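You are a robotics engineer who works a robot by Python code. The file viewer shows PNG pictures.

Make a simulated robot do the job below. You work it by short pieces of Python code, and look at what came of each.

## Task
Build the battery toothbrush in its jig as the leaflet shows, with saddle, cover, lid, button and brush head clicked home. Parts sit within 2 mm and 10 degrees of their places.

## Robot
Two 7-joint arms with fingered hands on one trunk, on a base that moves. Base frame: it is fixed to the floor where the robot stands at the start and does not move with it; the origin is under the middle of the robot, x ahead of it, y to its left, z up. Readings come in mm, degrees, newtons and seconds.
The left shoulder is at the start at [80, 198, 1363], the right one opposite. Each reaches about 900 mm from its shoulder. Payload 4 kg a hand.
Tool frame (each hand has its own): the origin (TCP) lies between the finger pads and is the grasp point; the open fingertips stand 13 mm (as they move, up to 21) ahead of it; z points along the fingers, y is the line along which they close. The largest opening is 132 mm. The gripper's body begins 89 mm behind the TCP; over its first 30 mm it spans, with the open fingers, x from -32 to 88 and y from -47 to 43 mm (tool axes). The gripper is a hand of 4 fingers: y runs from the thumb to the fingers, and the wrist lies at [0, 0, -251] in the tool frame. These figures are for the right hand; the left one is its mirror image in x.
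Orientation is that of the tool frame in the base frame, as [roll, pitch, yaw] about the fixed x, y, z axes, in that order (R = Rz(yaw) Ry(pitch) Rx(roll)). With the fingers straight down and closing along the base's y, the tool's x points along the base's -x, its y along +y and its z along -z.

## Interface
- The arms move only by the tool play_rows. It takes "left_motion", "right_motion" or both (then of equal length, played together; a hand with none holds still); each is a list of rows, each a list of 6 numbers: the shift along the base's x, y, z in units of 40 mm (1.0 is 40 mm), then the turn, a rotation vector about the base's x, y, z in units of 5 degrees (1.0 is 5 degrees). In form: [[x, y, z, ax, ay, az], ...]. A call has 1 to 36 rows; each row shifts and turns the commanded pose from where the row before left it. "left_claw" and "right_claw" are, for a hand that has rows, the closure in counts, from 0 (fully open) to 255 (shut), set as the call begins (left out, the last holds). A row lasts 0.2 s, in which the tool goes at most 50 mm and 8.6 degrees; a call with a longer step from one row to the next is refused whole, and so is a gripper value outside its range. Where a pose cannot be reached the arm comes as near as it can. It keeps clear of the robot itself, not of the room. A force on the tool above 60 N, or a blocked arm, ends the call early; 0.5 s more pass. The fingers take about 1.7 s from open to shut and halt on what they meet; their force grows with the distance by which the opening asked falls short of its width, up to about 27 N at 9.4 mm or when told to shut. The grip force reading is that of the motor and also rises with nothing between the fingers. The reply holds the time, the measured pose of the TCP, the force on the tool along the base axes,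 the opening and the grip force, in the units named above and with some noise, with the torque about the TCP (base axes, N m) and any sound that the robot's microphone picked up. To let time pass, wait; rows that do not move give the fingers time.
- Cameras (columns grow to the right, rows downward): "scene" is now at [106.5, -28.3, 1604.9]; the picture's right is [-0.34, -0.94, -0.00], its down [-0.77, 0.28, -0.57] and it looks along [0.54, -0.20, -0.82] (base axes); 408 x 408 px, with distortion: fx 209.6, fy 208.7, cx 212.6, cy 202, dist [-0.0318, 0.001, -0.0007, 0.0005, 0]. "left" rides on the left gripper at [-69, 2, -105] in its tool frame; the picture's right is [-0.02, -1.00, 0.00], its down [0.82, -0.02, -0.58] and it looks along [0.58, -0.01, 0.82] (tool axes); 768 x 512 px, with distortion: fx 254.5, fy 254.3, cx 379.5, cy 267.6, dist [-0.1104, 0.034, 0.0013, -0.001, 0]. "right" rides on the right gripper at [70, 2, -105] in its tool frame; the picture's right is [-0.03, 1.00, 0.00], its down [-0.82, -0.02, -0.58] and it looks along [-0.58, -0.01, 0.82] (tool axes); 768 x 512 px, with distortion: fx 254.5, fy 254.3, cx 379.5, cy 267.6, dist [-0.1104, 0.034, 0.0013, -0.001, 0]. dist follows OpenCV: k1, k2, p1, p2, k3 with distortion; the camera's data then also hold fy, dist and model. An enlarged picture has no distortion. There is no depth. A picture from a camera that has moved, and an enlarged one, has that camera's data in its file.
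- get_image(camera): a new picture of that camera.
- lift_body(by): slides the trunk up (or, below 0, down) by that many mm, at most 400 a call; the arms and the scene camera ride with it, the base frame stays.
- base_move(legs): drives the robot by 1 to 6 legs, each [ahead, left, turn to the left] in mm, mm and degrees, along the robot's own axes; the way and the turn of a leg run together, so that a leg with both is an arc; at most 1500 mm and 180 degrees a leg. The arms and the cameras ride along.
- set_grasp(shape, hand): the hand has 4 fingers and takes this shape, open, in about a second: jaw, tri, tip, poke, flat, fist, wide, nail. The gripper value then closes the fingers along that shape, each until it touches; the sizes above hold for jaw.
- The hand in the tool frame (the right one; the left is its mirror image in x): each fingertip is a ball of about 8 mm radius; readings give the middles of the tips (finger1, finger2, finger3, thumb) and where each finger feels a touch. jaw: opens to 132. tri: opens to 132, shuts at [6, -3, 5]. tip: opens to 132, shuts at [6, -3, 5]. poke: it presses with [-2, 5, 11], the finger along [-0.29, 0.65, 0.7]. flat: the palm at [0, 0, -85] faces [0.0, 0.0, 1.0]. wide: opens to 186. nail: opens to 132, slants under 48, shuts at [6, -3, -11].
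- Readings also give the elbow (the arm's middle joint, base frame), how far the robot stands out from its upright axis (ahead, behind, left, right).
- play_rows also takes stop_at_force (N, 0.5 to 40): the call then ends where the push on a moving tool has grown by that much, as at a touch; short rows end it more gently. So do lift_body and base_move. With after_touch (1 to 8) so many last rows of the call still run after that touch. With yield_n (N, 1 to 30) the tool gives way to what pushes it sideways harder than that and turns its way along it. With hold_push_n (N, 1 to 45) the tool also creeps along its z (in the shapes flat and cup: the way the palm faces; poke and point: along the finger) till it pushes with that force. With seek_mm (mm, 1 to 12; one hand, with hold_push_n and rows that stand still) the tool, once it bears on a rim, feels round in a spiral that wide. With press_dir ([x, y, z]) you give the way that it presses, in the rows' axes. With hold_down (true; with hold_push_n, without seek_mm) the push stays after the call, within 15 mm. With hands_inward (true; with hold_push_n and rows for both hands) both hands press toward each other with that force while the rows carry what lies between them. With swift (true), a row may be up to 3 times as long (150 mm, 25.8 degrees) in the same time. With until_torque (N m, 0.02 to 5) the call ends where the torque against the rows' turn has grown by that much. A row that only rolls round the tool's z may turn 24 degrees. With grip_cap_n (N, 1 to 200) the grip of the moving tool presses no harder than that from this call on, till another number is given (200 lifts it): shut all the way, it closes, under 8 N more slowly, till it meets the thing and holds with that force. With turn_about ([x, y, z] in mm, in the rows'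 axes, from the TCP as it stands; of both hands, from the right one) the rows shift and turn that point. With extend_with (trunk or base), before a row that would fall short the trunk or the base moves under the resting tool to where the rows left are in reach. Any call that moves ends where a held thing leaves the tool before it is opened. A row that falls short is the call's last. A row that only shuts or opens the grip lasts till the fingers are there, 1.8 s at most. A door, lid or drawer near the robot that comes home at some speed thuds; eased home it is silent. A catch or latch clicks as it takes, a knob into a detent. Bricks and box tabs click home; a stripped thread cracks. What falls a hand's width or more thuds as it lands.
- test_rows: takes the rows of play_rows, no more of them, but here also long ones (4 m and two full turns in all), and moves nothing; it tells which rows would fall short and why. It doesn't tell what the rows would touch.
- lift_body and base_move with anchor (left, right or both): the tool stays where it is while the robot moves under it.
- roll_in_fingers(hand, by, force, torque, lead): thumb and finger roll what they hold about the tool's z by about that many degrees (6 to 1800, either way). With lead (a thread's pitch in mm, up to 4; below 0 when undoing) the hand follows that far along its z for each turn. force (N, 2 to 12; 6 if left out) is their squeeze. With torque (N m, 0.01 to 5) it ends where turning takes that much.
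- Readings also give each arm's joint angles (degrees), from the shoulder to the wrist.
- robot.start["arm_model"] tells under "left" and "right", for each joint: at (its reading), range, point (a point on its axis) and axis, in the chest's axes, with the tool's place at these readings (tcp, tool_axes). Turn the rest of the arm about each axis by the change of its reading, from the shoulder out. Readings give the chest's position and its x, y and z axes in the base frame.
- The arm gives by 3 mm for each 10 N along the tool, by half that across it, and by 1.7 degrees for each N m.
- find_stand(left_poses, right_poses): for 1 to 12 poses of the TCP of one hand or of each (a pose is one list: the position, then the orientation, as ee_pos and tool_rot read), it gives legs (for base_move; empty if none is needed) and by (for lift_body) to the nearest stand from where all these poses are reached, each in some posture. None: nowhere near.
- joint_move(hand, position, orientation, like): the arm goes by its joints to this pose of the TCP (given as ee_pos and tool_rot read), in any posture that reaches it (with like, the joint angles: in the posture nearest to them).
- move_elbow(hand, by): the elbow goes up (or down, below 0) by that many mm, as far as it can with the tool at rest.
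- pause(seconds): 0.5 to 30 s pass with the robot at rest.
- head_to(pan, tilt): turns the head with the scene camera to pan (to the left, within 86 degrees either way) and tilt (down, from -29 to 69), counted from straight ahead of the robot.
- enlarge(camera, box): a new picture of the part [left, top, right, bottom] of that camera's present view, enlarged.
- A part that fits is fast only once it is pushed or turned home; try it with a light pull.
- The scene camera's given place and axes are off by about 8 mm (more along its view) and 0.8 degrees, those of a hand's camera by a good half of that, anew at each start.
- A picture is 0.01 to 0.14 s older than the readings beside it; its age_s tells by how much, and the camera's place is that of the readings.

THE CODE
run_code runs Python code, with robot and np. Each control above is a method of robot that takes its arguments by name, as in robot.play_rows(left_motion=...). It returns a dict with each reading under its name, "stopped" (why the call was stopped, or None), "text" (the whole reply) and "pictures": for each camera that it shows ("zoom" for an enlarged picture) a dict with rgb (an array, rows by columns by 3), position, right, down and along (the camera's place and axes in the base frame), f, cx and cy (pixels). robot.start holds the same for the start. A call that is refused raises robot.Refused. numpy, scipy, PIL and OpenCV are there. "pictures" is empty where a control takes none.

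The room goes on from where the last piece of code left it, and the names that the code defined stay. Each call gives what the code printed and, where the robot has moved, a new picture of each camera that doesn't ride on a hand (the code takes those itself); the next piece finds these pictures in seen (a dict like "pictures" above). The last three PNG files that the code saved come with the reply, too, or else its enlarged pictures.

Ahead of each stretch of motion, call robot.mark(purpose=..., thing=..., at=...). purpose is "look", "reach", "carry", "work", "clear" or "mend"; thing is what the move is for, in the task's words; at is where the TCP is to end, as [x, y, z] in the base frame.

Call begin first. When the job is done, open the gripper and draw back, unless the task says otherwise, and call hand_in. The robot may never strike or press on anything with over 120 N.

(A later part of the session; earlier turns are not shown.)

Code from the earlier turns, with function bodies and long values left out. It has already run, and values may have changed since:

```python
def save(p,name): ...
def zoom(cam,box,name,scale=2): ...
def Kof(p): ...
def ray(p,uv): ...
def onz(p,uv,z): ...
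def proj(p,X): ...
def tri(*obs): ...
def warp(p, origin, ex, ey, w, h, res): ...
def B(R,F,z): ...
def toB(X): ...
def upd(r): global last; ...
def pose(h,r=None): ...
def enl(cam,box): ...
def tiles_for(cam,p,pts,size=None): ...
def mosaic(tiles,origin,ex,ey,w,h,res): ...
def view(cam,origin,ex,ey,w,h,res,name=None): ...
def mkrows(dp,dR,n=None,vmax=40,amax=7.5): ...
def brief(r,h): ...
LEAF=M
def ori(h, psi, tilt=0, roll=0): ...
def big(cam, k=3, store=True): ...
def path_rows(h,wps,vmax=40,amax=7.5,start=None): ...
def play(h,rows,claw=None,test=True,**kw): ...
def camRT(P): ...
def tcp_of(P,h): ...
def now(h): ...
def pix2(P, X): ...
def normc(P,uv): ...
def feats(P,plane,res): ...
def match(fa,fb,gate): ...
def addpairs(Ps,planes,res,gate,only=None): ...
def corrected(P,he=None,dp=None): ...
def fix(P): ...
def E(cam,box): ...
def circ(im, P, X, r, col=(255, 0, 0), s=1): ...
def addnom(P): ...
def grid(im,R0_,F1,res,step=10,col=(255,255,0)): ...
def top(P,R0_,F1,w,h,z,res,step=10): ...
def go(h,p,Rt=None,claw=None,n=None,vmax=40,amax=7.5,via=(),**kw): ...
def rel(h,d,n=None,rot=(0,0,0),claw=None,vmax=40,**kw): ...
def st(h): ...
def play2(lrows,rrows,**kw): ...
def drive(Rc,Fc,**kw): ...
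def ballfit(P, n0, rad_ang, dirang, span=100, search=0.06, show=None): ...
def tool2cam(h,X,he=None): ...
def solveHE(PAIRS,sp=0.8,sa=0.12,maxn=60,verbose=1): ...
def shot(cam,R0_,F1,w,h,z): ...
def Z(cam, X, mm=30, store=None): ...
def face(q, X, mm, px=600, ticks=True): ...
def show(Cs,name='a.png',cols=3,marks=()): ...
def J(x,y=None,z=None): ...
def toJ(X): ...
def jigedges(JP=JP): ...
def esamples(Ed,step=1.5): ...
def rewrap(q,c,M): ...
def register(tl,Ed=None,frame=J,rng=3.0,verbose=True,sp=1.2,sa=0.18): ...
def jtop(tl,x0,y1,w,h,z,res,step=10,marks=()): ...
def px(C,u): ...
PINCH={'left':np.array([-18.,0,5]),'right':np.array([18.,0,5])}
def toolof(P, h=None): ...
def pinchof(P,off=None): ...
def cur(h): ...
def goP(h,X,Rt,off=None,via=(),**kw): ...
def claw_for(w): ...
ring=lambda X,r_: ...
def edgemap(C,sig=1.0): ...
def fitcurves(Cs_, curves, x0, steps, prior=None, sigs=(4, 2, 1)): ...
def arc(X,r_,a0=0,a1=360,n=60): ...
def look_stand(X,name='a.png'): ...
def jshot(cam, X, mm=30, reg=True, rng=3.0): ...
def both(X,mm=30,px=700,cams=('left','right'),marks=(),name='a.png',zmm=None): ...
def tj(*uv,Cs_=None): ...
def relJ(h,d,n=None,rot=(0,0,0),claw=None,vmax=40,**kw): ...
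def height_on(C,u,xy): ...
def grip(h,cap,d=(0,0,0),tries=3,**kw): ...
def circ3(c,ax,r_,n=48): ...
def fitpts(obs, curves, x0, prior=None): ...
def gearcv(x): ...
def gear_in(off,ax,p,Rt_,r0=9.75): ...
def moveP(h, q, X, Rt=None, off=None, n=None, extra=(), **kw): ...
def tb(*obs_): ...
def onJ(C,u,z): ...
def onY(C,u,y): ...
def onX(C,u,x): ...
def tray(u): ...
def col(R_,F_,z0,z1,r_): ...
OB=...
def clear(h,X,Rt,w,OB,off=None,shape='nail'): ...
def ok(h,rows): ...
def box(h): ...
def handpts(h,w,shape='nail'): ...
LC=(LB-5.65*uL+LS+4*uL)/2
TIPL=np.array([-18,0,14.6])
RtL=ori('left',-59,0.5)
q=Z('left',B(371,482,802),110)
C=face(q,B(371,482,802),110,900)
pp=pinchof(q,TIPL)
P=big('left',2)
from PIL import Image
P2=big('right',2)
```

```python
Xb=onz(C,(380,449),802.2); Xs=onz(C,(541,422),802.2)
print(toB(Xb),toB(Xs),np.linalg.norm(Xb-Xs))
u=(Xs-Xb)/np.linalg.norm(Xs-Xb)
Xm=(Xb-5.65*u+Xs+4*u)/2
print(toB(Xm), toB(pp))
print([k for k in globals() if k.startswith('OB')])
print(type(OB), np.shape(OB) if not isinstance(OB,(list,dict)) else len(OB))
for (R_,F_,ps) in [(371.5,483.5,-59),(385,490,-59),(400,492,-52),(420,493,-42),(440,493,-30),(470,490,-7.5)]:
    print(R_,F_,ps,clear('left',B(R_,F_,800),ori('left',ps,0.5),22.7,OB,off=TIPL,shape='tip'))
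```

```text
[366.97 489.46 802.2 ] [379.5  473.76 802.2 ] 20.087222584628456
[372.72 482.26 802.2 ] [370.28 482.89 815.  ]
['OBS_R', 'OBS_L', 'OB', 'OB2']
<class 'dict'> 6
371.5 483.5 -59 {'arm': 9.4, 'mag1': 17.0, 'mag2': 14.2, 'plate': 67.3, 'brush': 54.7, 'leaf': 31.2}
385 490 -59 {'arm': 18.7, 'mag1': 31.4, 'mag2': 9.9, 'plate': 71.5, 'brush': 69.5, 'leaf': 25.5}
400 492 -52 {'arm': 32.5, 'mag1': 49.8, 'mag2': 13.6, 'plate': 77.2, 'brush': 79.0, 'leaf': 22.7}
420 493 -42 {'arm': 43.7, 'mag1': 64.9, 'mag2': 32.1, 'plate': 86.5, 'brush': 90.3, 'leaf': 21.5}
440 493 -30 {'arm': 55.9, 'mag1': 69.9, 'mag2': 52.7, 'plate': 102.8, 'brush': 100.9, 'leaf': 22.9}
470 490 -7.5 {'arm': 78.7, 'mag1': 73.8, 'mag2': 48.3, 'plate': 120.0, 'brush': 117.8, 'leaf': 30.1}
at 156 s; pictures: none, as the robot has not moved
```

```python
robot.mark(purpose='reach',thing='link',at=list(map(float,Xm+np.array([0,0,12.5])-(RtL@np.array([-18,0,0])))))
Xt=Xm.copy(); Xt[2]=806
r=moveP('left',q,Xt,RtL,off=TIPL,n=3)
q=Z('left',Xm,80); C=face(q,Xm,80,900); pp=pinchof(q,TIPL); print(toB(pp))
show([C],'a.png',1,marks=[pp, np.array([pp[0],pp[1],802.2])])
```

```text
Traceback (most recent call last):
  File "code117", line 2, in <module>
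    robot.mark(purpose='reach',thing='link',at=list(map(float,Xm+np.array([0,0,12.5])-(RtL@np.array([-18,0,0])))))
                                                                                       ~~~^~~~~~~~~~~~~~~~~~~~
ValueError: matmul: Input operand 0 does not have enough dimensions (has 0, gufunc core with signature (n?,k),(k,m?)->(n?,m?) requires 1)
at 156 s; pictures: none, as the robot has not moved
```

```python
print(type(RtL))
def tcp_for(X,Rt,off): return np.asarray(X,float)-Rt.apply(off)
def mark(purpose,thing,p): robot.mark(purpose=purpose,thing=thing,at=[round(float(v),1) for v in p])
Xt=Xm.copy(); Xt[2]=806
mark('reach','link',tcp_for(Xm-np.array([0,0,2.2]),RtL,TIPL))
r=moveP('left',q,Xt,RtL,off=TIPL,n=3)
q=Z('left',Xm,80); C=face(q,Xm,80,900); pp=pinchof(q,TIPL); print(toB(pp))
show([C],'a.png',1,marks=[pp, np.array([pp[0],pp[1],802.2])])
```

```text
<class 'scipy.spatial.transform._rotation.Rotation'>
t=156.7 left B=[389.2  489.37 819.9 ] rot=[-180.    -0.3  -35.4] F=[ 0.56 -0.47 -0.4 ] w=22.7 g=0.1 stop=None left joints allow a turn about the tool's z of: [160.0, -190.0]
[373.78 481.89 806.  ]
at 157 s; pictures: scene, a.png
```

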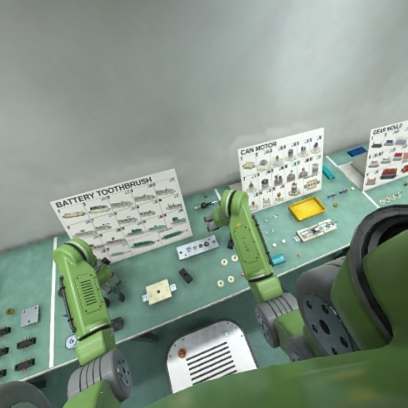

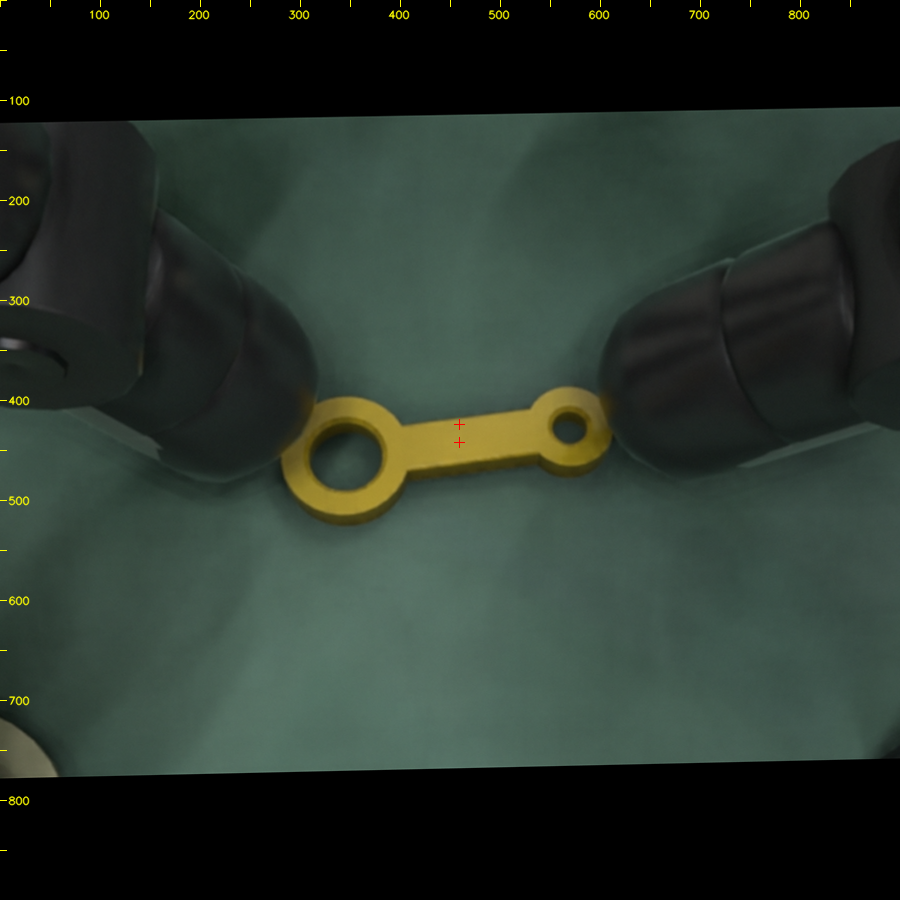

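```python
d=onz(C,(448,444),802.2)-np.array([pp[0],pp[1],802.2]); print(d)
rows=np.vstack([mkrows(d+np.array([0,0,-2.0]),np.zeros(3),1)]+[mkrows(np.array([0,0,-1.0]),np.zeros(3),1)]*6) if False else None
rows=[[d[0]/40,d[1]/40,-2/40,0,0,0]]+[[0,0,-1.2/40,0,0,0]]*6
r=play('left',rows,stop_at_force=2.8)
q=Z('left',Xm,80); C=face(q,Xm,80,900); pp=pinchof(q,TIPL); print(toB(pp))
show([C],'a.png',1,marks=[pp, np.array([pp[0],pp[1],802.2])])
```

```text
[0.42 0.92 0.  ]
t=158.5 left B=[387.47 490.13 814.2 ] rot=[180.   -0.4 -35.3] F=[-0.31  0.03  0.8 ] w=22.5 g=0.1 stop=stopped in row 6 (left hand): the force on the tool changed by as much as was asked; the commanded pose now lies on the row's line, as far along as the tool got left joints allow a turn about the tool's z of: [160.0, -190.0] | stopped in row 6 (left hand): the force on the tool changed by as much as was asked; the commanded pose now lies on the row's line, as far along as the tool got
[371.73 482.52 799.63]
at 158 s; pictures: scene, a.png
```

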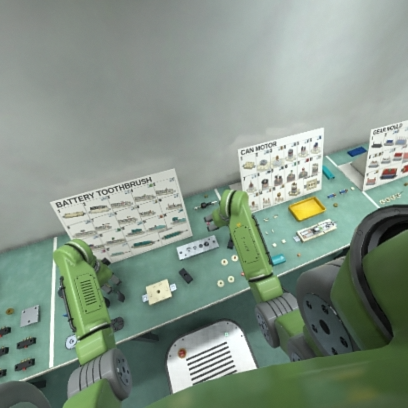

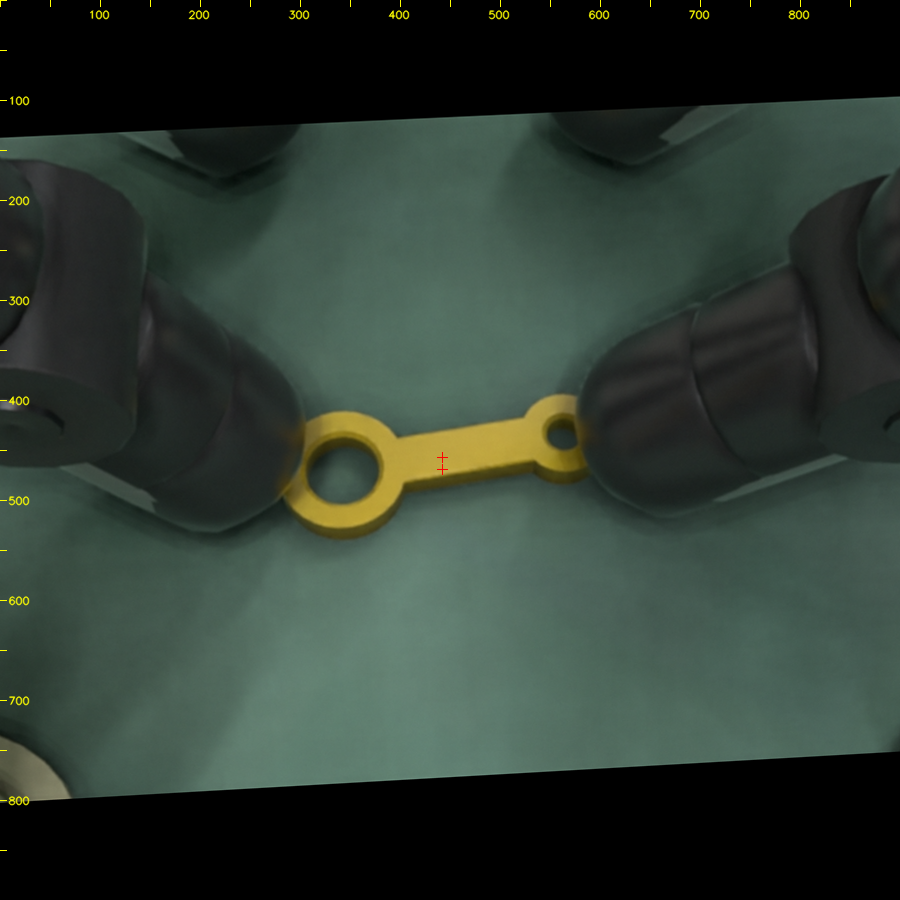

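```python
r=play('left',[[0]*6]*5,claw=255,grip_cap_n=4,hold_push_n=2)
print(r['text'][:1500])
q=Z('left',Xm,80); C=face(q,Xm,80,900); pp=pinchof(q,TIPL); print(toB(pp))
show([C],'a.png',1,marks=[pp, np.array([pp[0],pp[1],802.2])])
```

```text
t=160.0 left B=[387.62 490.72 816.1 ] rot=[-179.9   -0.3  -35.4] F=[-0.59  0.15  2.4 ] w=5.6 g=4.1 stop=None left joints allow a turn about the tool's z of: [160.0, -190.0]
time: 160.0
left_ee_pos: [605.6, -155.9, 816.1]
left_tool_rot: [-179.9, -0.3, -35.4]
left_ft_force: [-0.1, 0.6, 2.4]
left_mean force: [0.08, -0.04, 2.49]
left_ft_torque: [0.05, 0.04, -0.04]
left_width: 5.6
left_grip_force: 4.1
left_shape: tip
left_fingertips: [[-18.7, 17.2, 4.5], [18.6, 5.6, 5.7], [17.5, -5.1, 4.7], [-17.9, -12.3, 5.0]]
left_touch: [[-16.6, 15.2, 13.8], -, -, [-20.6, -12.9, 14.7]]
left_joint angles: [9.1, -15.8, 36.4, 78.2, 138.2, 122.1, -20.2]
left_elbow: [342.3, -320.8, 1056.4]
right_ee_pos: [842.8, -551.3, 885.0]
right_tool_rot: [179.7, 19.9, -156.6]
right_ft_force: [0.1, 0.3, 0.6]
right_mean force: [-0.08, -0.01, -0.06]
right_ft_torque: [0.01, -0.04, -0.02]
right_width: 23.6
right_grip_force: 0.1
right_shape: nail
right_fingertips: [[18.0, 20.3, -11.6], [-17.4, 19.3, -10.8], [-17.7, -19.4, -11.5], [19.2, -20.0, -10.9]]
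right_joint angles: [1.4, -19.7, 35.6, 93.8, 145.6, 109.2, 53.7]
right_elbow: [484.9, -699.9, 1054.2]
left joints allow a turn about the tool's z of: [160.0, -190.0]
trunk travel left (down, up): [-773.0, 67.0]
robot x, y, heading: [307.4, -563.1, 24.0]
stands out: [515.0, 275.0, 339.0, 276.0]
chest position: [312.0, -559.4, 1363.8]
chest axes: [[0.9162, 0.4007, -0.0014], [-0.4007, 0.9162, 0.0001], [0.0013, 0.0005, 1.0]]
head pan, tilt: [-20.1, 54.8]
[371.57 481.71 800.71]
at 160 s; pictures: scene, a.png
```

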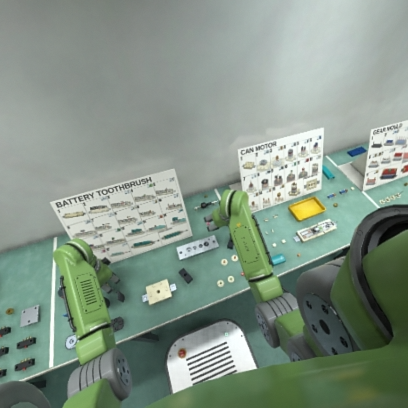

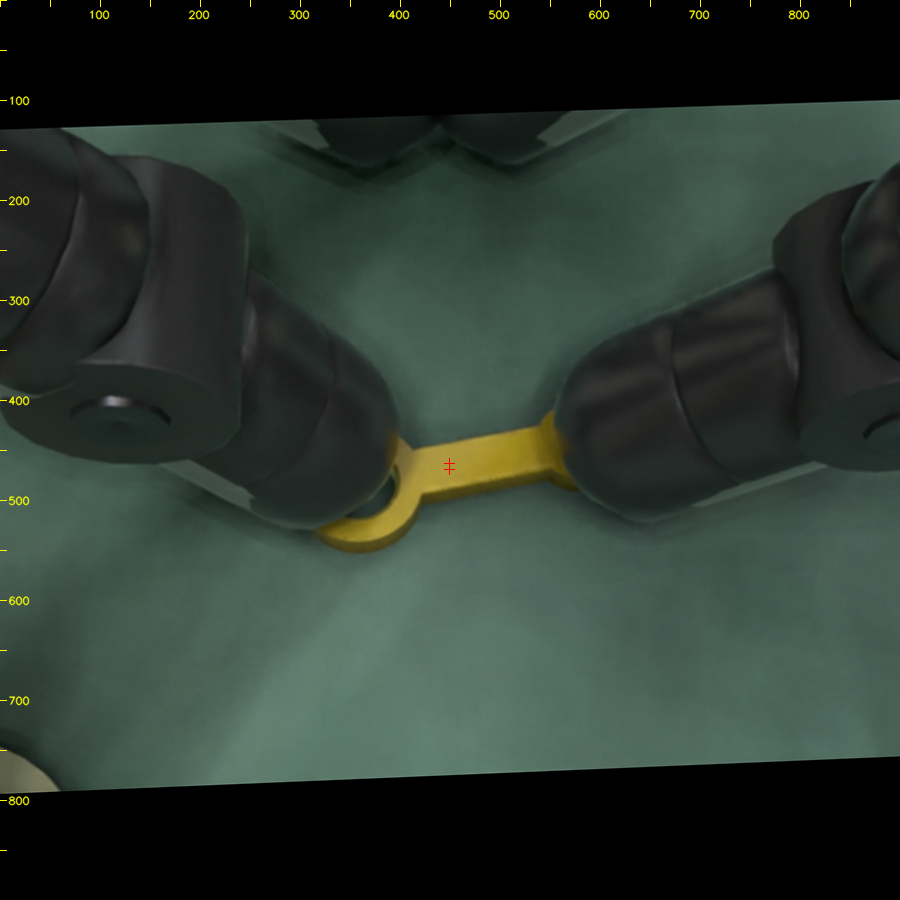

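```python
def slide_rows(h,wps,off,vmax=14,amax=5):
    W=[(tcp_for(B(R_,F_,0),ori(h,ps,0.5),off),ori(h,ps,0.5)) for R_,F_,ps in wps]
    p0,R0=now(h)
    W=[(np.array([p[0],p[1],p0[2]]),Rr) for p,Rr in W]
    rows=np.array(path_rows(h,W,vmax=vmax,amax=amax)); 
    return rows,W[-1][0]
print(now('left'))
rows,pe=slide_rows('left',[(385,490,-59),(402,492,-51)],TIPL,vmax=8,amax=4)
print(np.round(rows,2))
```

```text
(array([ 605.47, -155.23,  815.41]), Rotation.from_matrix(array([[ 0.82, -0.58,  0.01],
                            [-0.58, -0.82, -0.  ],
                            [ 0.01, -0.  , -1.  ]])))
[[ 0.16 -0.1  -0.01 -0.02 -0.01  0.03]
 [ 0.16 -0.1  -0.01 -0.02 -0.01  0.03]
 [ 0.08 -0.11  0.    0.   -0.    0.53]
 [ 0.08 -0.11  0.    0.   -0.    0.53]
 [ 0.08 -0.11  0.    0.   -0.    0.53]]
at 160 s; pictures: none, as the robot has not moved
```

```python
rows[:,2]=0
mark('carry','link',tcp_for(B(462,490,800),ori('left',-7.5,0.5),TIPL))
r=play('left',rows.tolist(),hold_push_n=2.5)
print(r['left_fingertips'],r['left_touch'])
pp0=now('left'); Xp=pp0[0]+pp0[1].apply(TIPL)
q=Z('left',Xp,80); C=face(q,Xp,80,900); pp=pinchof(q,TIPL); print(toB(pp))
show([C],'a.png',1,marks=[pp, np.array([pp[0],pp[1],802.2])])
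```

```text
t=161.5 left B=[416.78 502.75 816.3 ] rot=[179.9  -0.1 -27.4] F=[-1.26 -0.87  2.7 ] w=5.6 g=4.4 stop=None left joints allow a turn about the tool's z of: [170.0, -180.0]
[[-18.7, 17.2, 4.5], [18.6, 5.6, 5.7], [17.5, -5.1, 4.7], [-17.9, -12.3, 5.0]] [[-15.6, 15.0, 14.0], None, None, [-20.2, -12.2, 13.8]]
[402.65 492.05 801.09]
at 162 s; pictures: scene, a.png
```

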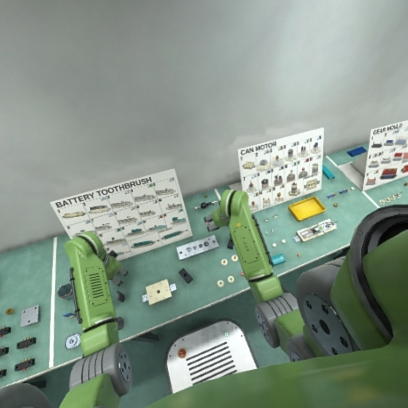

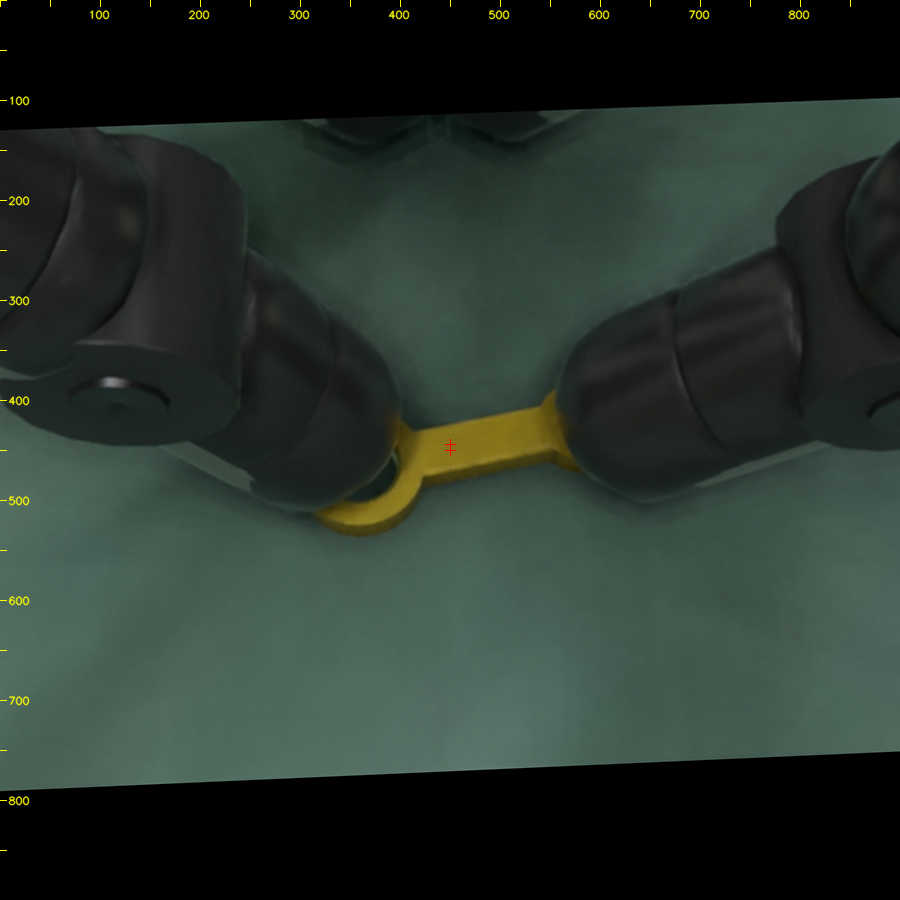

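```python
rows,pe=slide_rows('left',[(420,493,-42),(440,493,-28),(462,490,-10)],TIPL,vmax=9,amax=5)
rows[:,2]=0
r=play('left',rows.tolist(),hold_push_n=2.5)
print(r['left_fingertips'],r['left_touch'])
pp0=now('left'); Xp=pp0[0]+pp0[1].apply(TIPL)
q=Z('left',Xp,80); C=face(q,Xp,80,900); pp=pinchof(q,TIPL); print(toB(pp))
show([C],'a.png',1,marks=[pp, np.array([pp[0],pp[1],802.2])])
```

```text
t=163.8 left B=[464.02 508.2  815.  ] rot=[-179.8   -0.7   14. ] F=[-0.27 -0.86  1.5 ] w=5.6 g=4.2 stop=None left joints allow a turn about the tool's z of: [220.0, -130.0]
[[-18.7, 17.2, 4.5], [18.6, 5.6, 5.7], [17.5, -5.1, 4.7], [-17.9, -12.3, 5.0]] [[-15.2, 14.3, 14.2], None, None, [-21.0, -13.3, 14.6]]
[460.42 489.31 801.47]
at 164 s; pictures: scene, a.png
```

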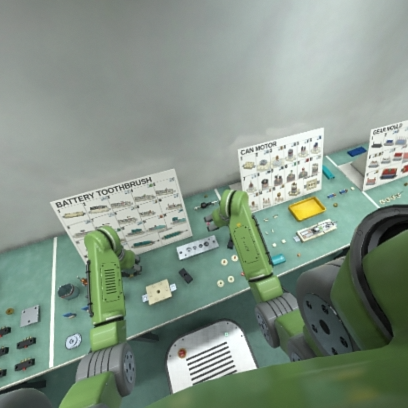

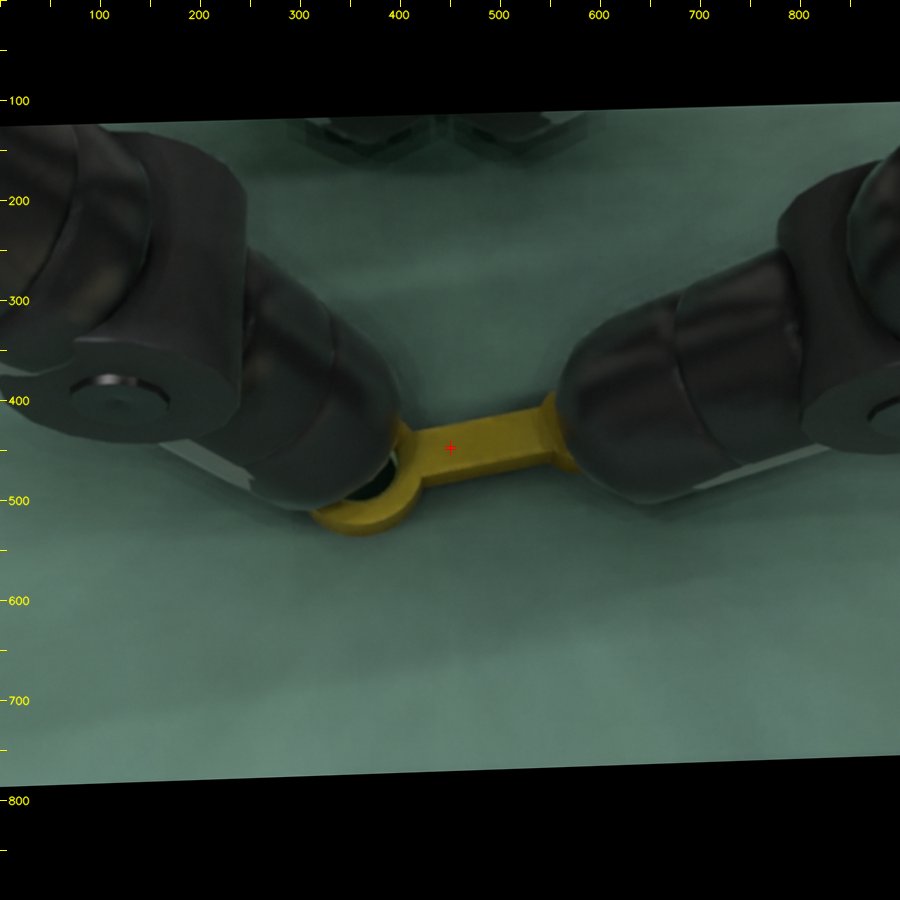

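```python
RtN=ori('left',-89.2,0)
mark('reach','link',tcp_for(B(464,489,800),RtN,PINCH['left']))
r=play('left',[[0,0,0.3/40,0,0,0],[0,0,0.5/40,0,0,0],[0,0,3/40,0,0,0]],claw=claw_for(24),grip_cap_n=200)
pe=tcp_for(B(464,485,838),RtN,PINCH['left'])
p0,R0=now('left')
r=go('left',pe,RtN,via=[(p0+np.array([0,0,10]),R0)],amax=8)
q=Z('left',B(464,490,802),70); C=face(q,B(464,490,802),70,900); pp=pinchof(q); print(toB(pp))
show([C],'a.png',1,marks=[np.array([pp[0],pp[1],802.2])])
```

```text
t=165.5 left B=[464.66 507.16 818.5 ] rot=[-179.9   -0.8   14. ] F=[-0.34  0.48  1.1 ] w=23.2 g=0.1 stop=None left joints allow a turn about the tool's z of: [220.0, -130.0]
t=168.0 left B=[482.65 486.29 835.7 ] rot=[-180.    -0.1  -65.2] F=[ 0.23 -0.21  0.6 ] w=23.3 g=0.0 stop=None left joints allow a turn about the tool's z of: [140.0, -210.0]
[464.03 486.59 837.83]
at 168 s; pictures: scene, a.png
```

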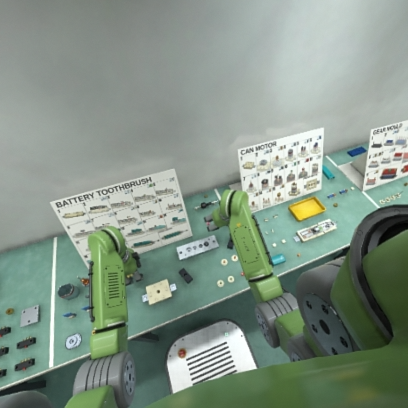

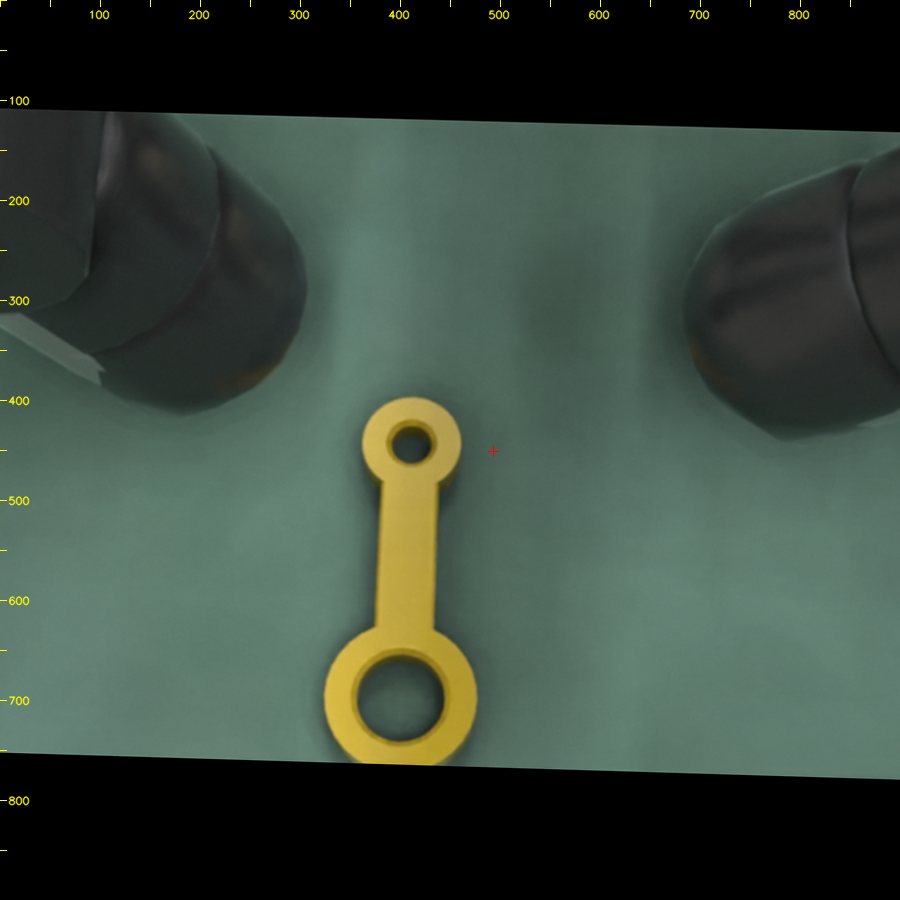

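```python
Xb=onz(C,(401,697),802.2); Xs=onz(C,(412,443),802.2)
print(toB(Xb),toB(Xs),np.linalg.norm(Xb-Xs))
db=toB(Xs)-toB(Xb); ang=np.degrees(np.arctan2(db[1],db[0])); print(ang)
u=(Xs-Xb)/np.linalg.norm(Xs-Xb)
Xg=Xb+10.9*u
RtN=ori('left',-90+ang,0)
print(clear('left',B(*toB(Xg)[:2],800),RtN,16,OB))
r=upd(robot.set_grasp(shape='nail',hand='left'))
print(r['left_fingertips'],r['left_width'])
```

```text
[444.2  492.32 802.2 ] [464.28 492.94 802.2 ] 20.08293328450226
1.768583282246356
{'arm': 57.3, 'mag1': 67.5, 'mag2': 24.7, 'plate': 102.5, 'brush': 110.7, 'leaf': 30.0}
[[-18.3, 73.3, 5.2], [18.5, 72.9, 6.6], [17.2, -73.1, 5.6], [-17.5, -73.2, 5.6]] 122.8
at 169 s; pictures: scene
```

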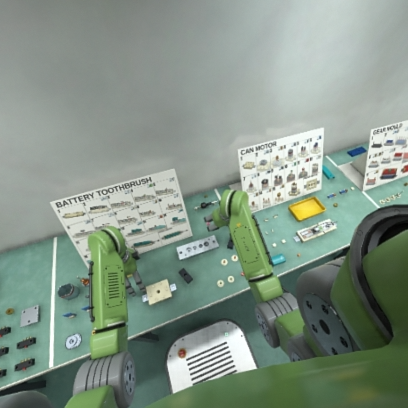

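```python
Xh=Xg.copy(); Xh[2]=806.5
p0,R0=now('left')
pe=p0+(Xh-pp)  # relative to the picture
# account for the small turn
pe=pe+ (R0.apply(PINCH['left'])-RtN.apply(PINCH['left']))
mid=pe.copy(); mid[2]=827
rows=list(path_rows('left',[(mid,RtN)],vmax=2.0))
print(len(rows))
d1=mid-p0; rv=(RtN*R0.inv()).as_rotvec(degrees=True)
rows=[list(d1/8/40)+list(rv/8/5)]*8+[[0,0,(pe[2]-mid[2])/4/40,0,0,0]]*4
r=play('left',rows,claw=claw_for(14))
print(r['left_fingertips'])
q=Z('left',Xg,50); C=face(q,Xg,50,900); pp=pinchof(q); print(toB(pp))
show([C],'a.png',1,marks=[pp,np.array([pp[0],pp[1],802.2])])
```

```text
8
t=171.7 left B=[473.65 491.15 802.6 ] rot=[179.7  -0.1 -64.4] F=[ 0.63 -0.06 -0.4 ] w=13.1 g=0.0 stop=None left joints allow a turn about the tool's z of: [140.0, -210.0]
[[-17.9, 14.5, -11.0], [17.6, 14.0, -10.2], [18.7, -14.5, -10.2], [-17.6, -16.8, -11.0]]
[455.56 492.35 806.19]
at 172 s; pictures: scene, a.png
```

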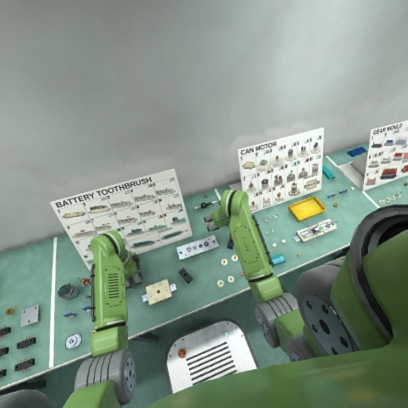

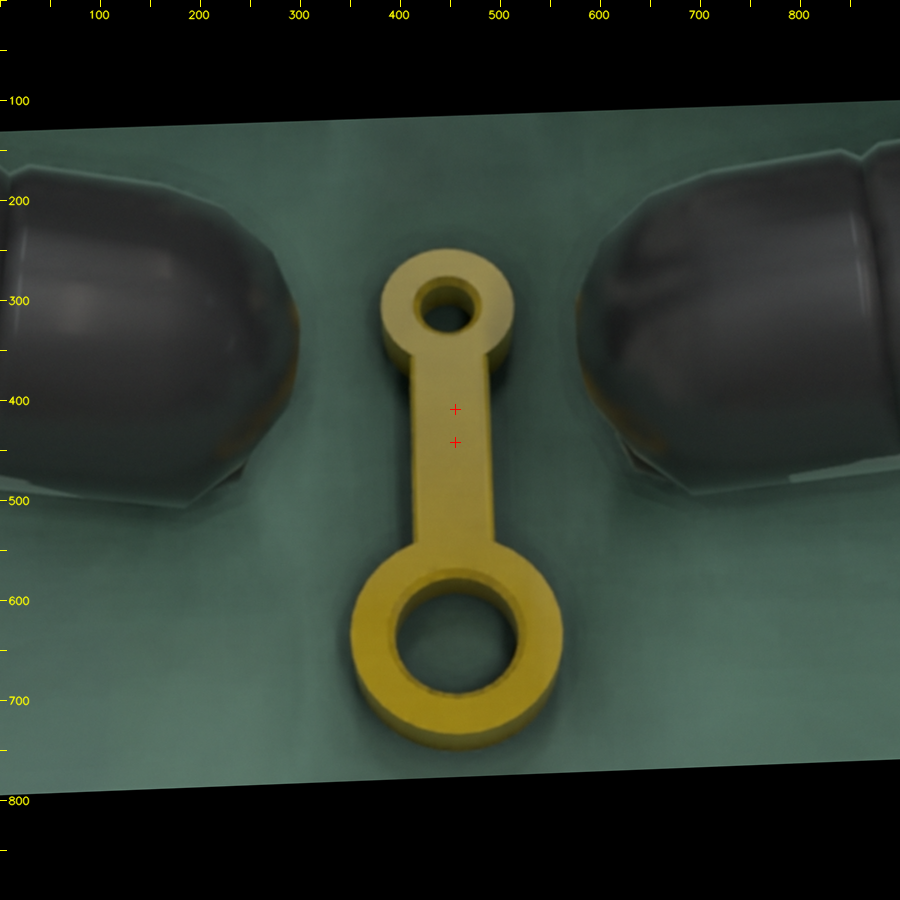

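```python
q2=Z('left',Xs,22); C2=face(q2,Xs,22,800)
q3=Z('left',Xb,22); C3=face(q3,Xb,22,800)
show([C2,C3],'a.png',2)
print(type(LEAF), (list(LEAF.keys()) if isinstance(LEAF,dict) else len(LEAF)))
```

```text
<class 'numpy.ndarray'> 2240
at 172 s; pictures: a.png
```

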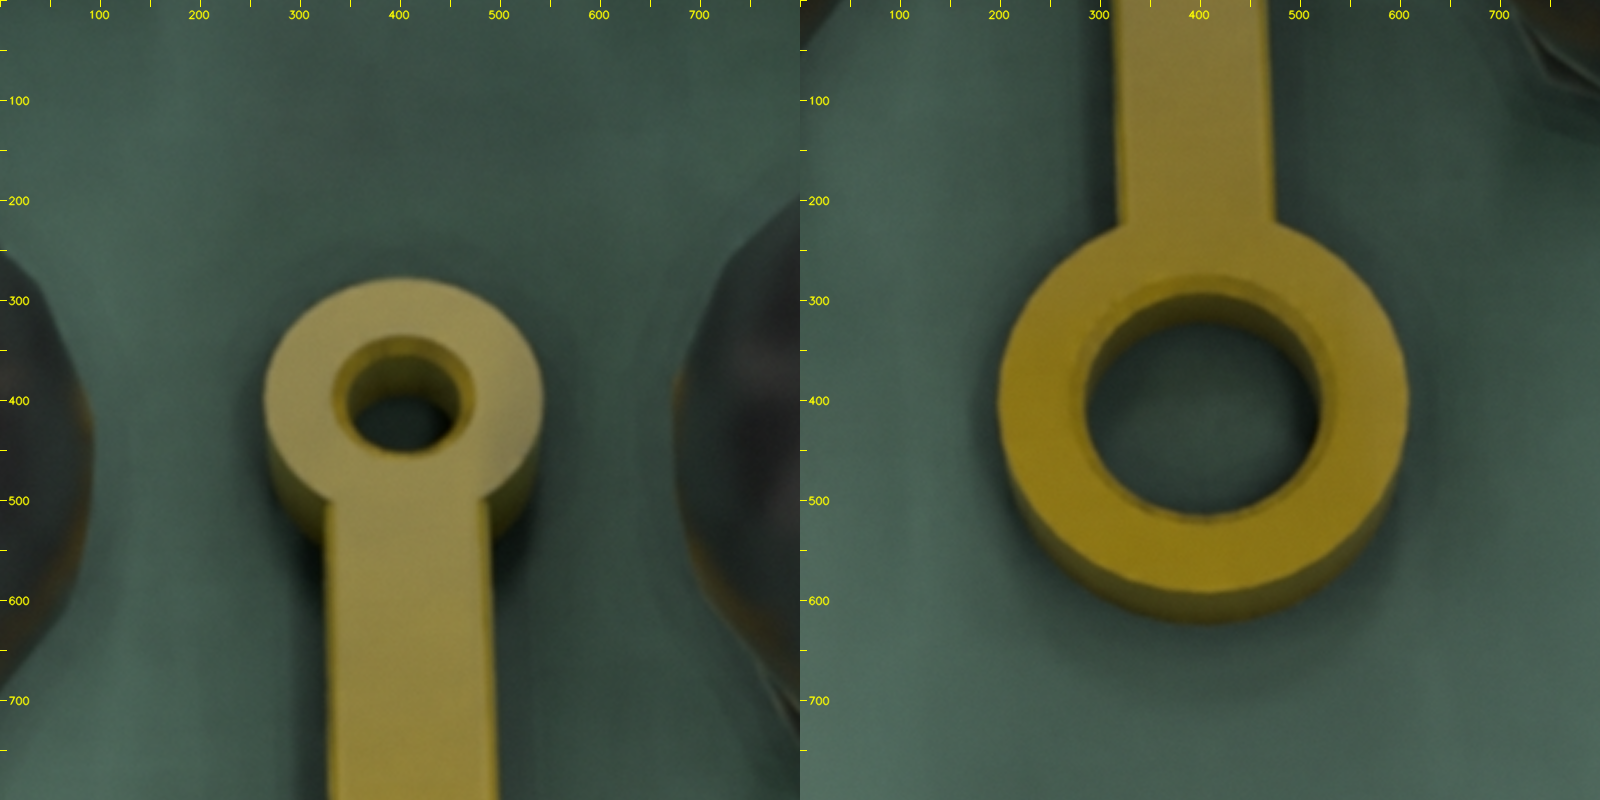

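```python
d=onz(C,(450,447),802.4)-np.array([pp[0],pp[1],802.4]); print(d)
rows=[[d[0]/40,d[1]/40,-2.5/40,0,0,0]]+[[0,0,-1.2/40,0,0,0]]*6
r=play('left',rows,stop_at_force=2.8)
q=Z('left',Xg,50); C=face(q,Xg,50,700); pp=pinchof(q); print(toB(pp))
show([C],'a.png',1,marks=[pp,np.array([pp[0],pp[1],802.4])])
print(r['left_touch'])
```

```text
[0.09 0.48 0.  ]
t=173.8 left B=[474.25 493.5  796.9 ] rot=[179.7  -0.1 -64.4] F=[ 0.56 -0.47  0.2 ] w=14.1 g=0.1 stop=stopped in row 7 (left hand): the force on the tool changed by as much as was asked; the commanded pose now lies on the row's line, as far along as the tool got left joints allow a turn about the tool's z of: [140.0, -210.0] | stopped in row 7 (left hand): the force on the tool changed by as much as was asked; the commanded pose now lies on the row's line, as far along as the tool got
[455.07 494.18 799.05]
Traceback (most recent call last):
  File "code128", line 7, in <module>
    print(r['left_touch'])
          ~^^^^^^^^^^^^^^
KeyError: 'left_touch'
at 174 s; pictures: scene, a.png
```

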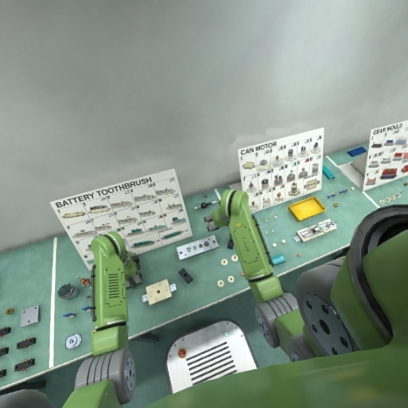

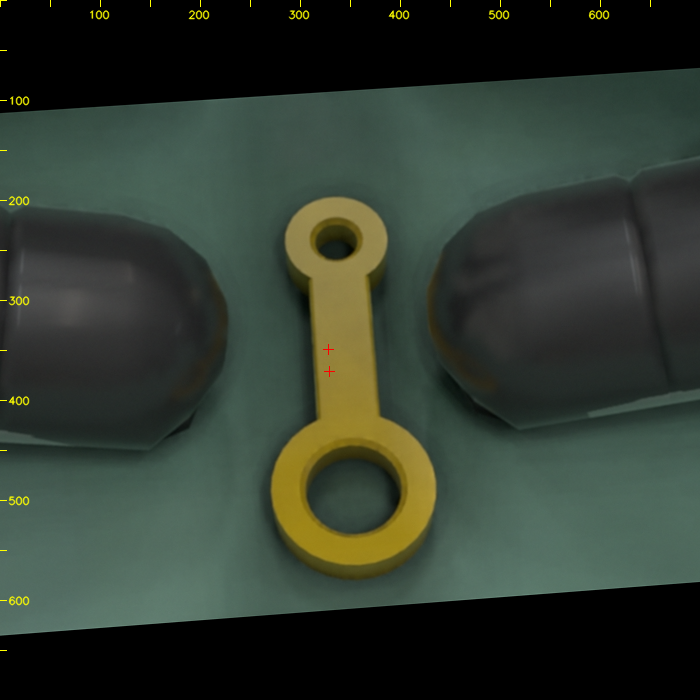

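```python
r=play('left',[[0]*6]*6,claw=255,grip_cap_n=6,hold_push_n=3)
print(r['left_fingertips'],r.get('left_touch'))
q=Z('left',Xg,50); C=face(q,Xg,50,700); pp=pinchof(q); print(toB(pp))
show([C],'a.png',1,marks=[pp,np.array([pp[0],pp[1],802.4])])
```

```text
t=175.7 left B=[474.57 493.47 796.5 ] rot=[179.8   0.  -64.4] F=[-1.86  0.49  3.9 ] w=0.1 g=5.6 stop=None left joints allow a turn about the tool's z of: [140.0, -200.0]
[[-18.0, 7.5, -10.8], [17.6, 4.8, -11.0], [18.2, -6.0, -11.1], [-18.5, -8.9, -11.0]] [[-18.0, 2.0, -4.0], None, None, [-18.4, -3.1, -4.4]]
[456.56 492.94 799.78]
at 176 s; pictures: scene, a.png
```

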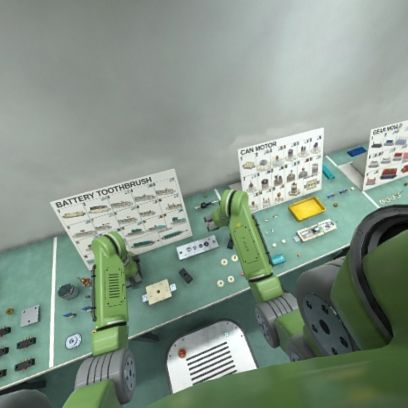

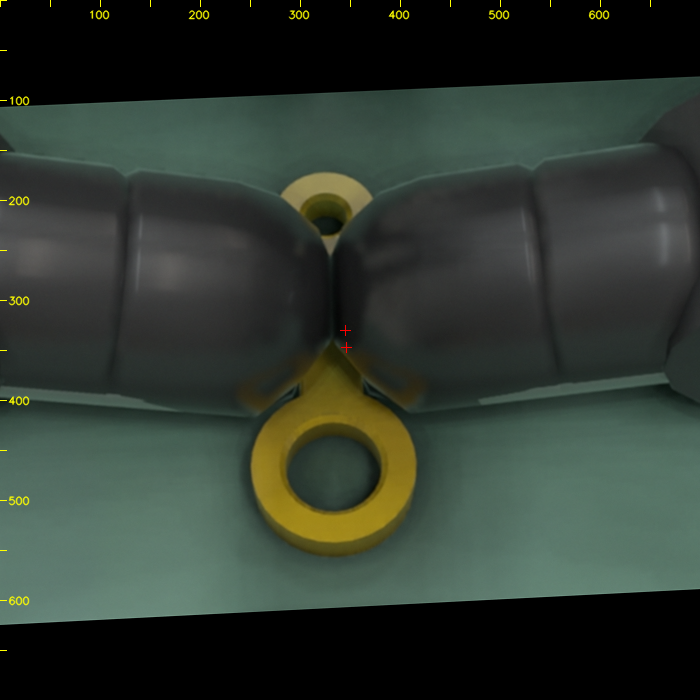

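```python
p0,R0=now('left')
mark('carry','link',p0+np.array([0,0,100]))
qa=q; Ca=C
r=play('left',[[0,0,4/40,0,0,0],[0,0,8/40,0,0,0],[0,0,8/40,0,0,0]])
print(r['left_fingertips'],r.get('left_touch'))
pp0=now('left'); Xp=pp0[0]+pp0[1].apply(PINCH['left']+np.array([0,0,-2.5]))
q=Z('left',Xp,50); C=face(q,Xp,50,700); pp=pinchof(q); print(toB(pp))
show([C],'a.png',1,marks=[pp])
```

```text
t=176.7 left B=[474.32 492.93 815.6 ] rot=[179.8  -0.1 -64.4] F=[ 0.77 -0.23 -0.2 ] w=0.1 g=6.0 stop=None left joints allow a turn about the tool's z of: [140.0, -210.0]
[[-18.0, 7.5, -10.8], [17.6, 4.8, -11.0], [18.2, -6.0, -11.1], [-18.5, -8.9, -11.0]] [[-18.1, 0.8, -3.9], None, None, [-18.4, -3.1, -4.0]]
[455.69 492.93 819.07]
at 177 s; pictures: scene, a.png
```

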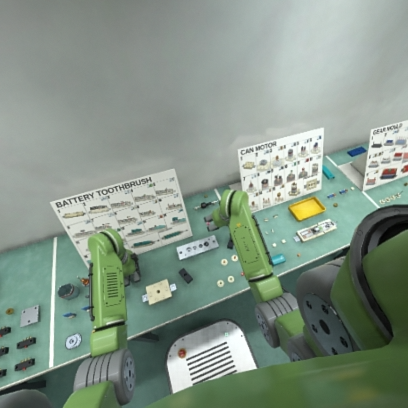

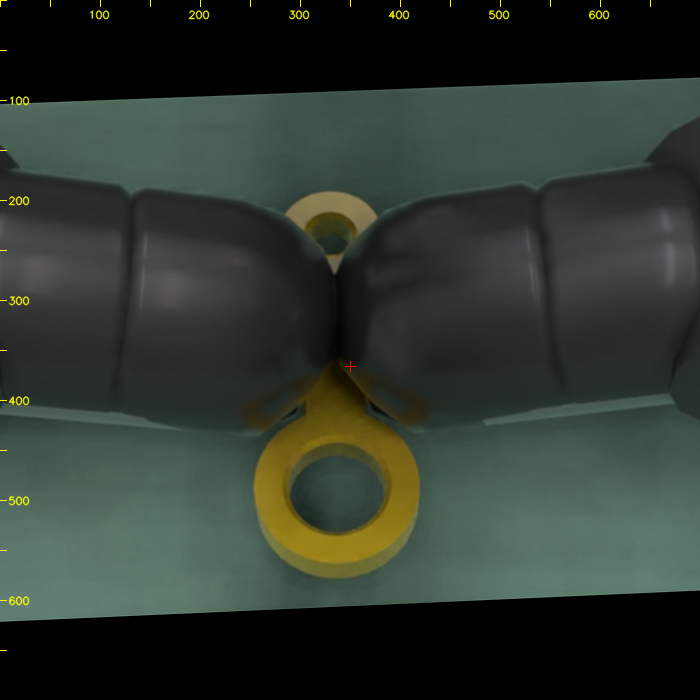

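```python
XS=B(846,735,806)
qs1=Z('right',XS,50); S1=face(qs1,XS,50,700)
qs2=Z('scene',XS,120); S2=face(qs2,XS,120,700)
qs3=Z('right',B(830,690,815),160); S3=face(qs3,B(830,690,815),160,700)
show([S1,S2,S3],'a.png',3)
print(toB(S1['position']),toB(S2['position']))
```

```text
[849.12 444.91 960.48] [ 667.25  166.11 1609.62]
at 177 s; pictures: none, as the robot has not moved
```

```python
show([S1,S2],'s1.png',2); show([S3],'s2.png',1)
```

```text
at 177 s; pictures: s1.png, s2.png
```

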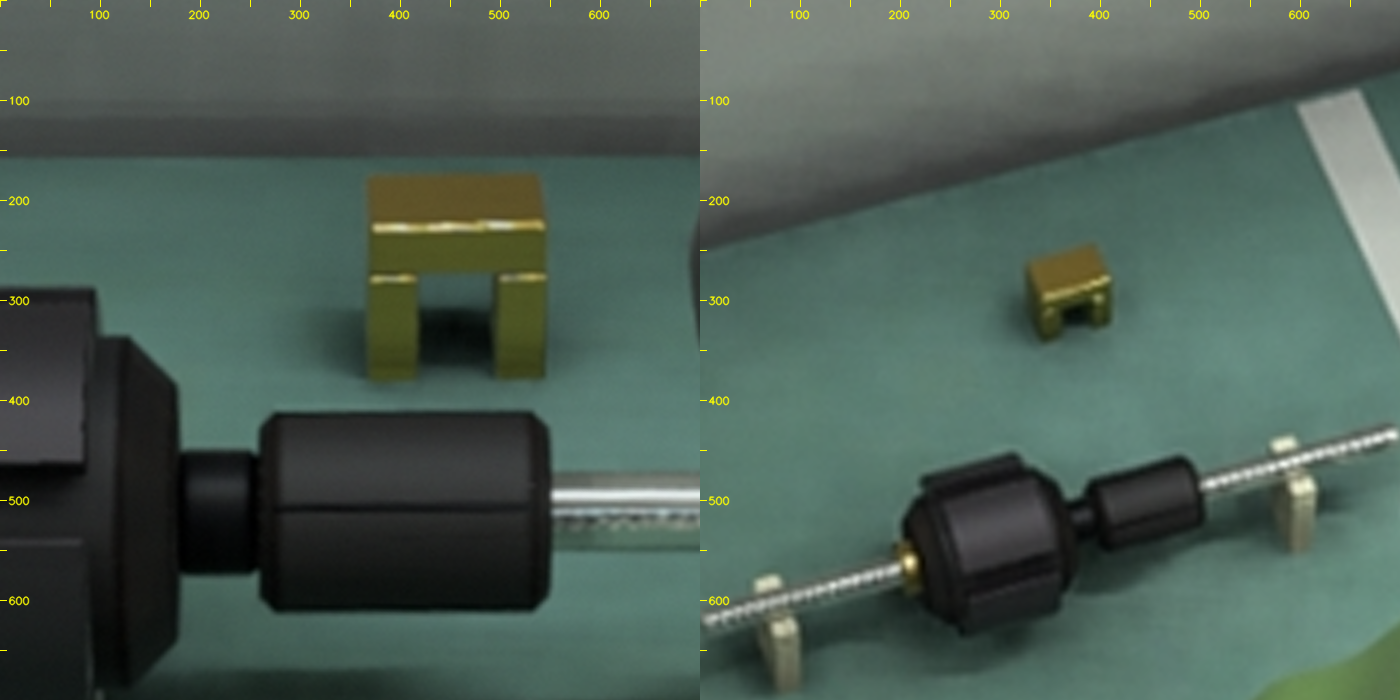

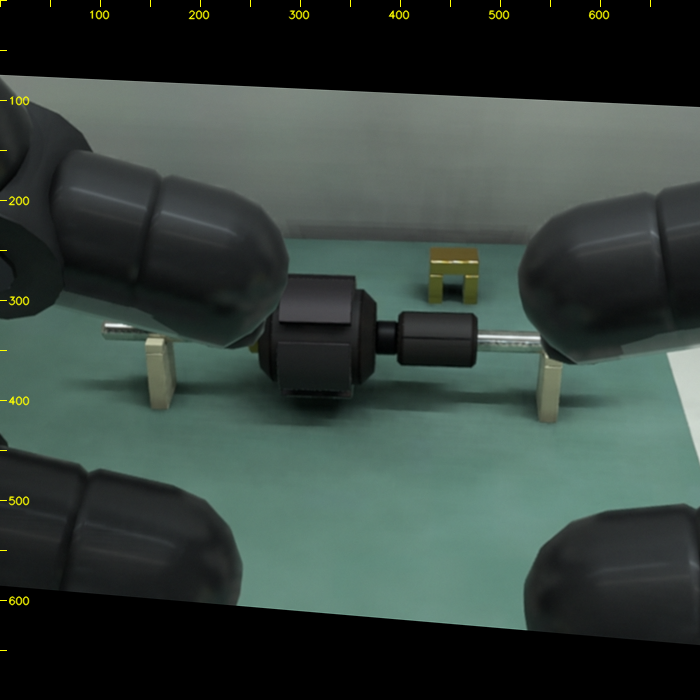

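```python
fl=onz(S1,(367,379),800); fr=onz(S1,(546,378),800); print(toB(fl),toB(fr))
print('gap',toB(onz(S1,(417,379),800)),toB(onz(S1,(495,378),800)))
print(height_on(S1,(370,228),fl[:2]), height_on(S1,(370,274),fl[:2]))
print('scene feet',toB(onz(S2,(342,341),800)),toB(onz(S2,(412,323),800)))
for zt in (812,813): print(zt,[toB(onz(S1,u,zt)) for u in [(370,228),(545,225),(367,177),(540,174)]])
print('wall',toB(onz(S1,(450,156),800)),toB(onz(S2,(330,163),800)), toB(onz(S3,(500,243),800)))
print('stands',toB(onz(S3,(160,409),800)),toB(onz(S3,(548,422),800)))
print('stands scene',toB(onz(S2,(90,692),800)),toB(onz(S2,(602,552),800)))
sl=onz(S3,(160,409),800); sr=onz(S3,(548,422),800)
print(height_on(S3,(155,340),sl[:2]))
Fa=(toB(sl)[1]+toB(sr)[1])/2+6
def onF(C,u,F_):
    X0=onz(C,u,800); p=np.array(C['position']); a=toB(p); b=toB(X0); t=(F_-a[1])/(b[1]-a[1]); return a+t*(b-a)
for u in [(103,330),(318,275),(318,398),(437,312),(437,366),(398,338),(477,338),(280,335),(355,335),(520,341)]:
    print(u,onF(S3,u,Fa))
```

```text
[847.21 741.68 800.  ] [860.34 741.97 800.  ]
gap [850.88 741.72 800.  ] [856.6  741.93 800.  ]
812.3696688203554 808.6469959444751
scene feet [846.65 741.38 800.  ] [859.38 741.46 800.  ]
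812 [array([847.4 , 742.42, 812.  ]), array([860.05, 743.04, 812.  ]), array([847.12, 750.85, 812.  ]), array([859.91, 751.5 , 812.  ])]
813 [array([847.41, 740.42, 813.  ]), array([859.98, 741.04, 813.  ]), array([847.14, 748.79, 813.  ]), array([859.84, 749.43, 813.  ])]
wall [853.62 779.52 800.  ] [856.36 779.48 800.  ] [867.43 780.13 800.  ]
stands [786.06 684.65 800.  ] [876.01 686.23 800.  ]
stands scene [785.2  684.78 800.  ] [875.17 686.   800.  ]
818.5951247273123
(103, 330) [772.55 691.44 816.76]
(318, 275) [822.86 691.44 833.09]
(318, 398) [822.44 691.44 800.51]
(437, 312) [849.59 691.44 824.84]
(437, 366) [850.1  691.44 810.66]
(398, 338) [840.97 691.44 817.7 ]
(477, 338) [858.86 691.44 818.51]
(280, 335) [813.89 691.44 817.28]
(355, 335) [831.15 691.44 818.05]
(520, 341) [868.57 691.44 818.16]
at 177 s; pictures: none, as the robot has not moved
```

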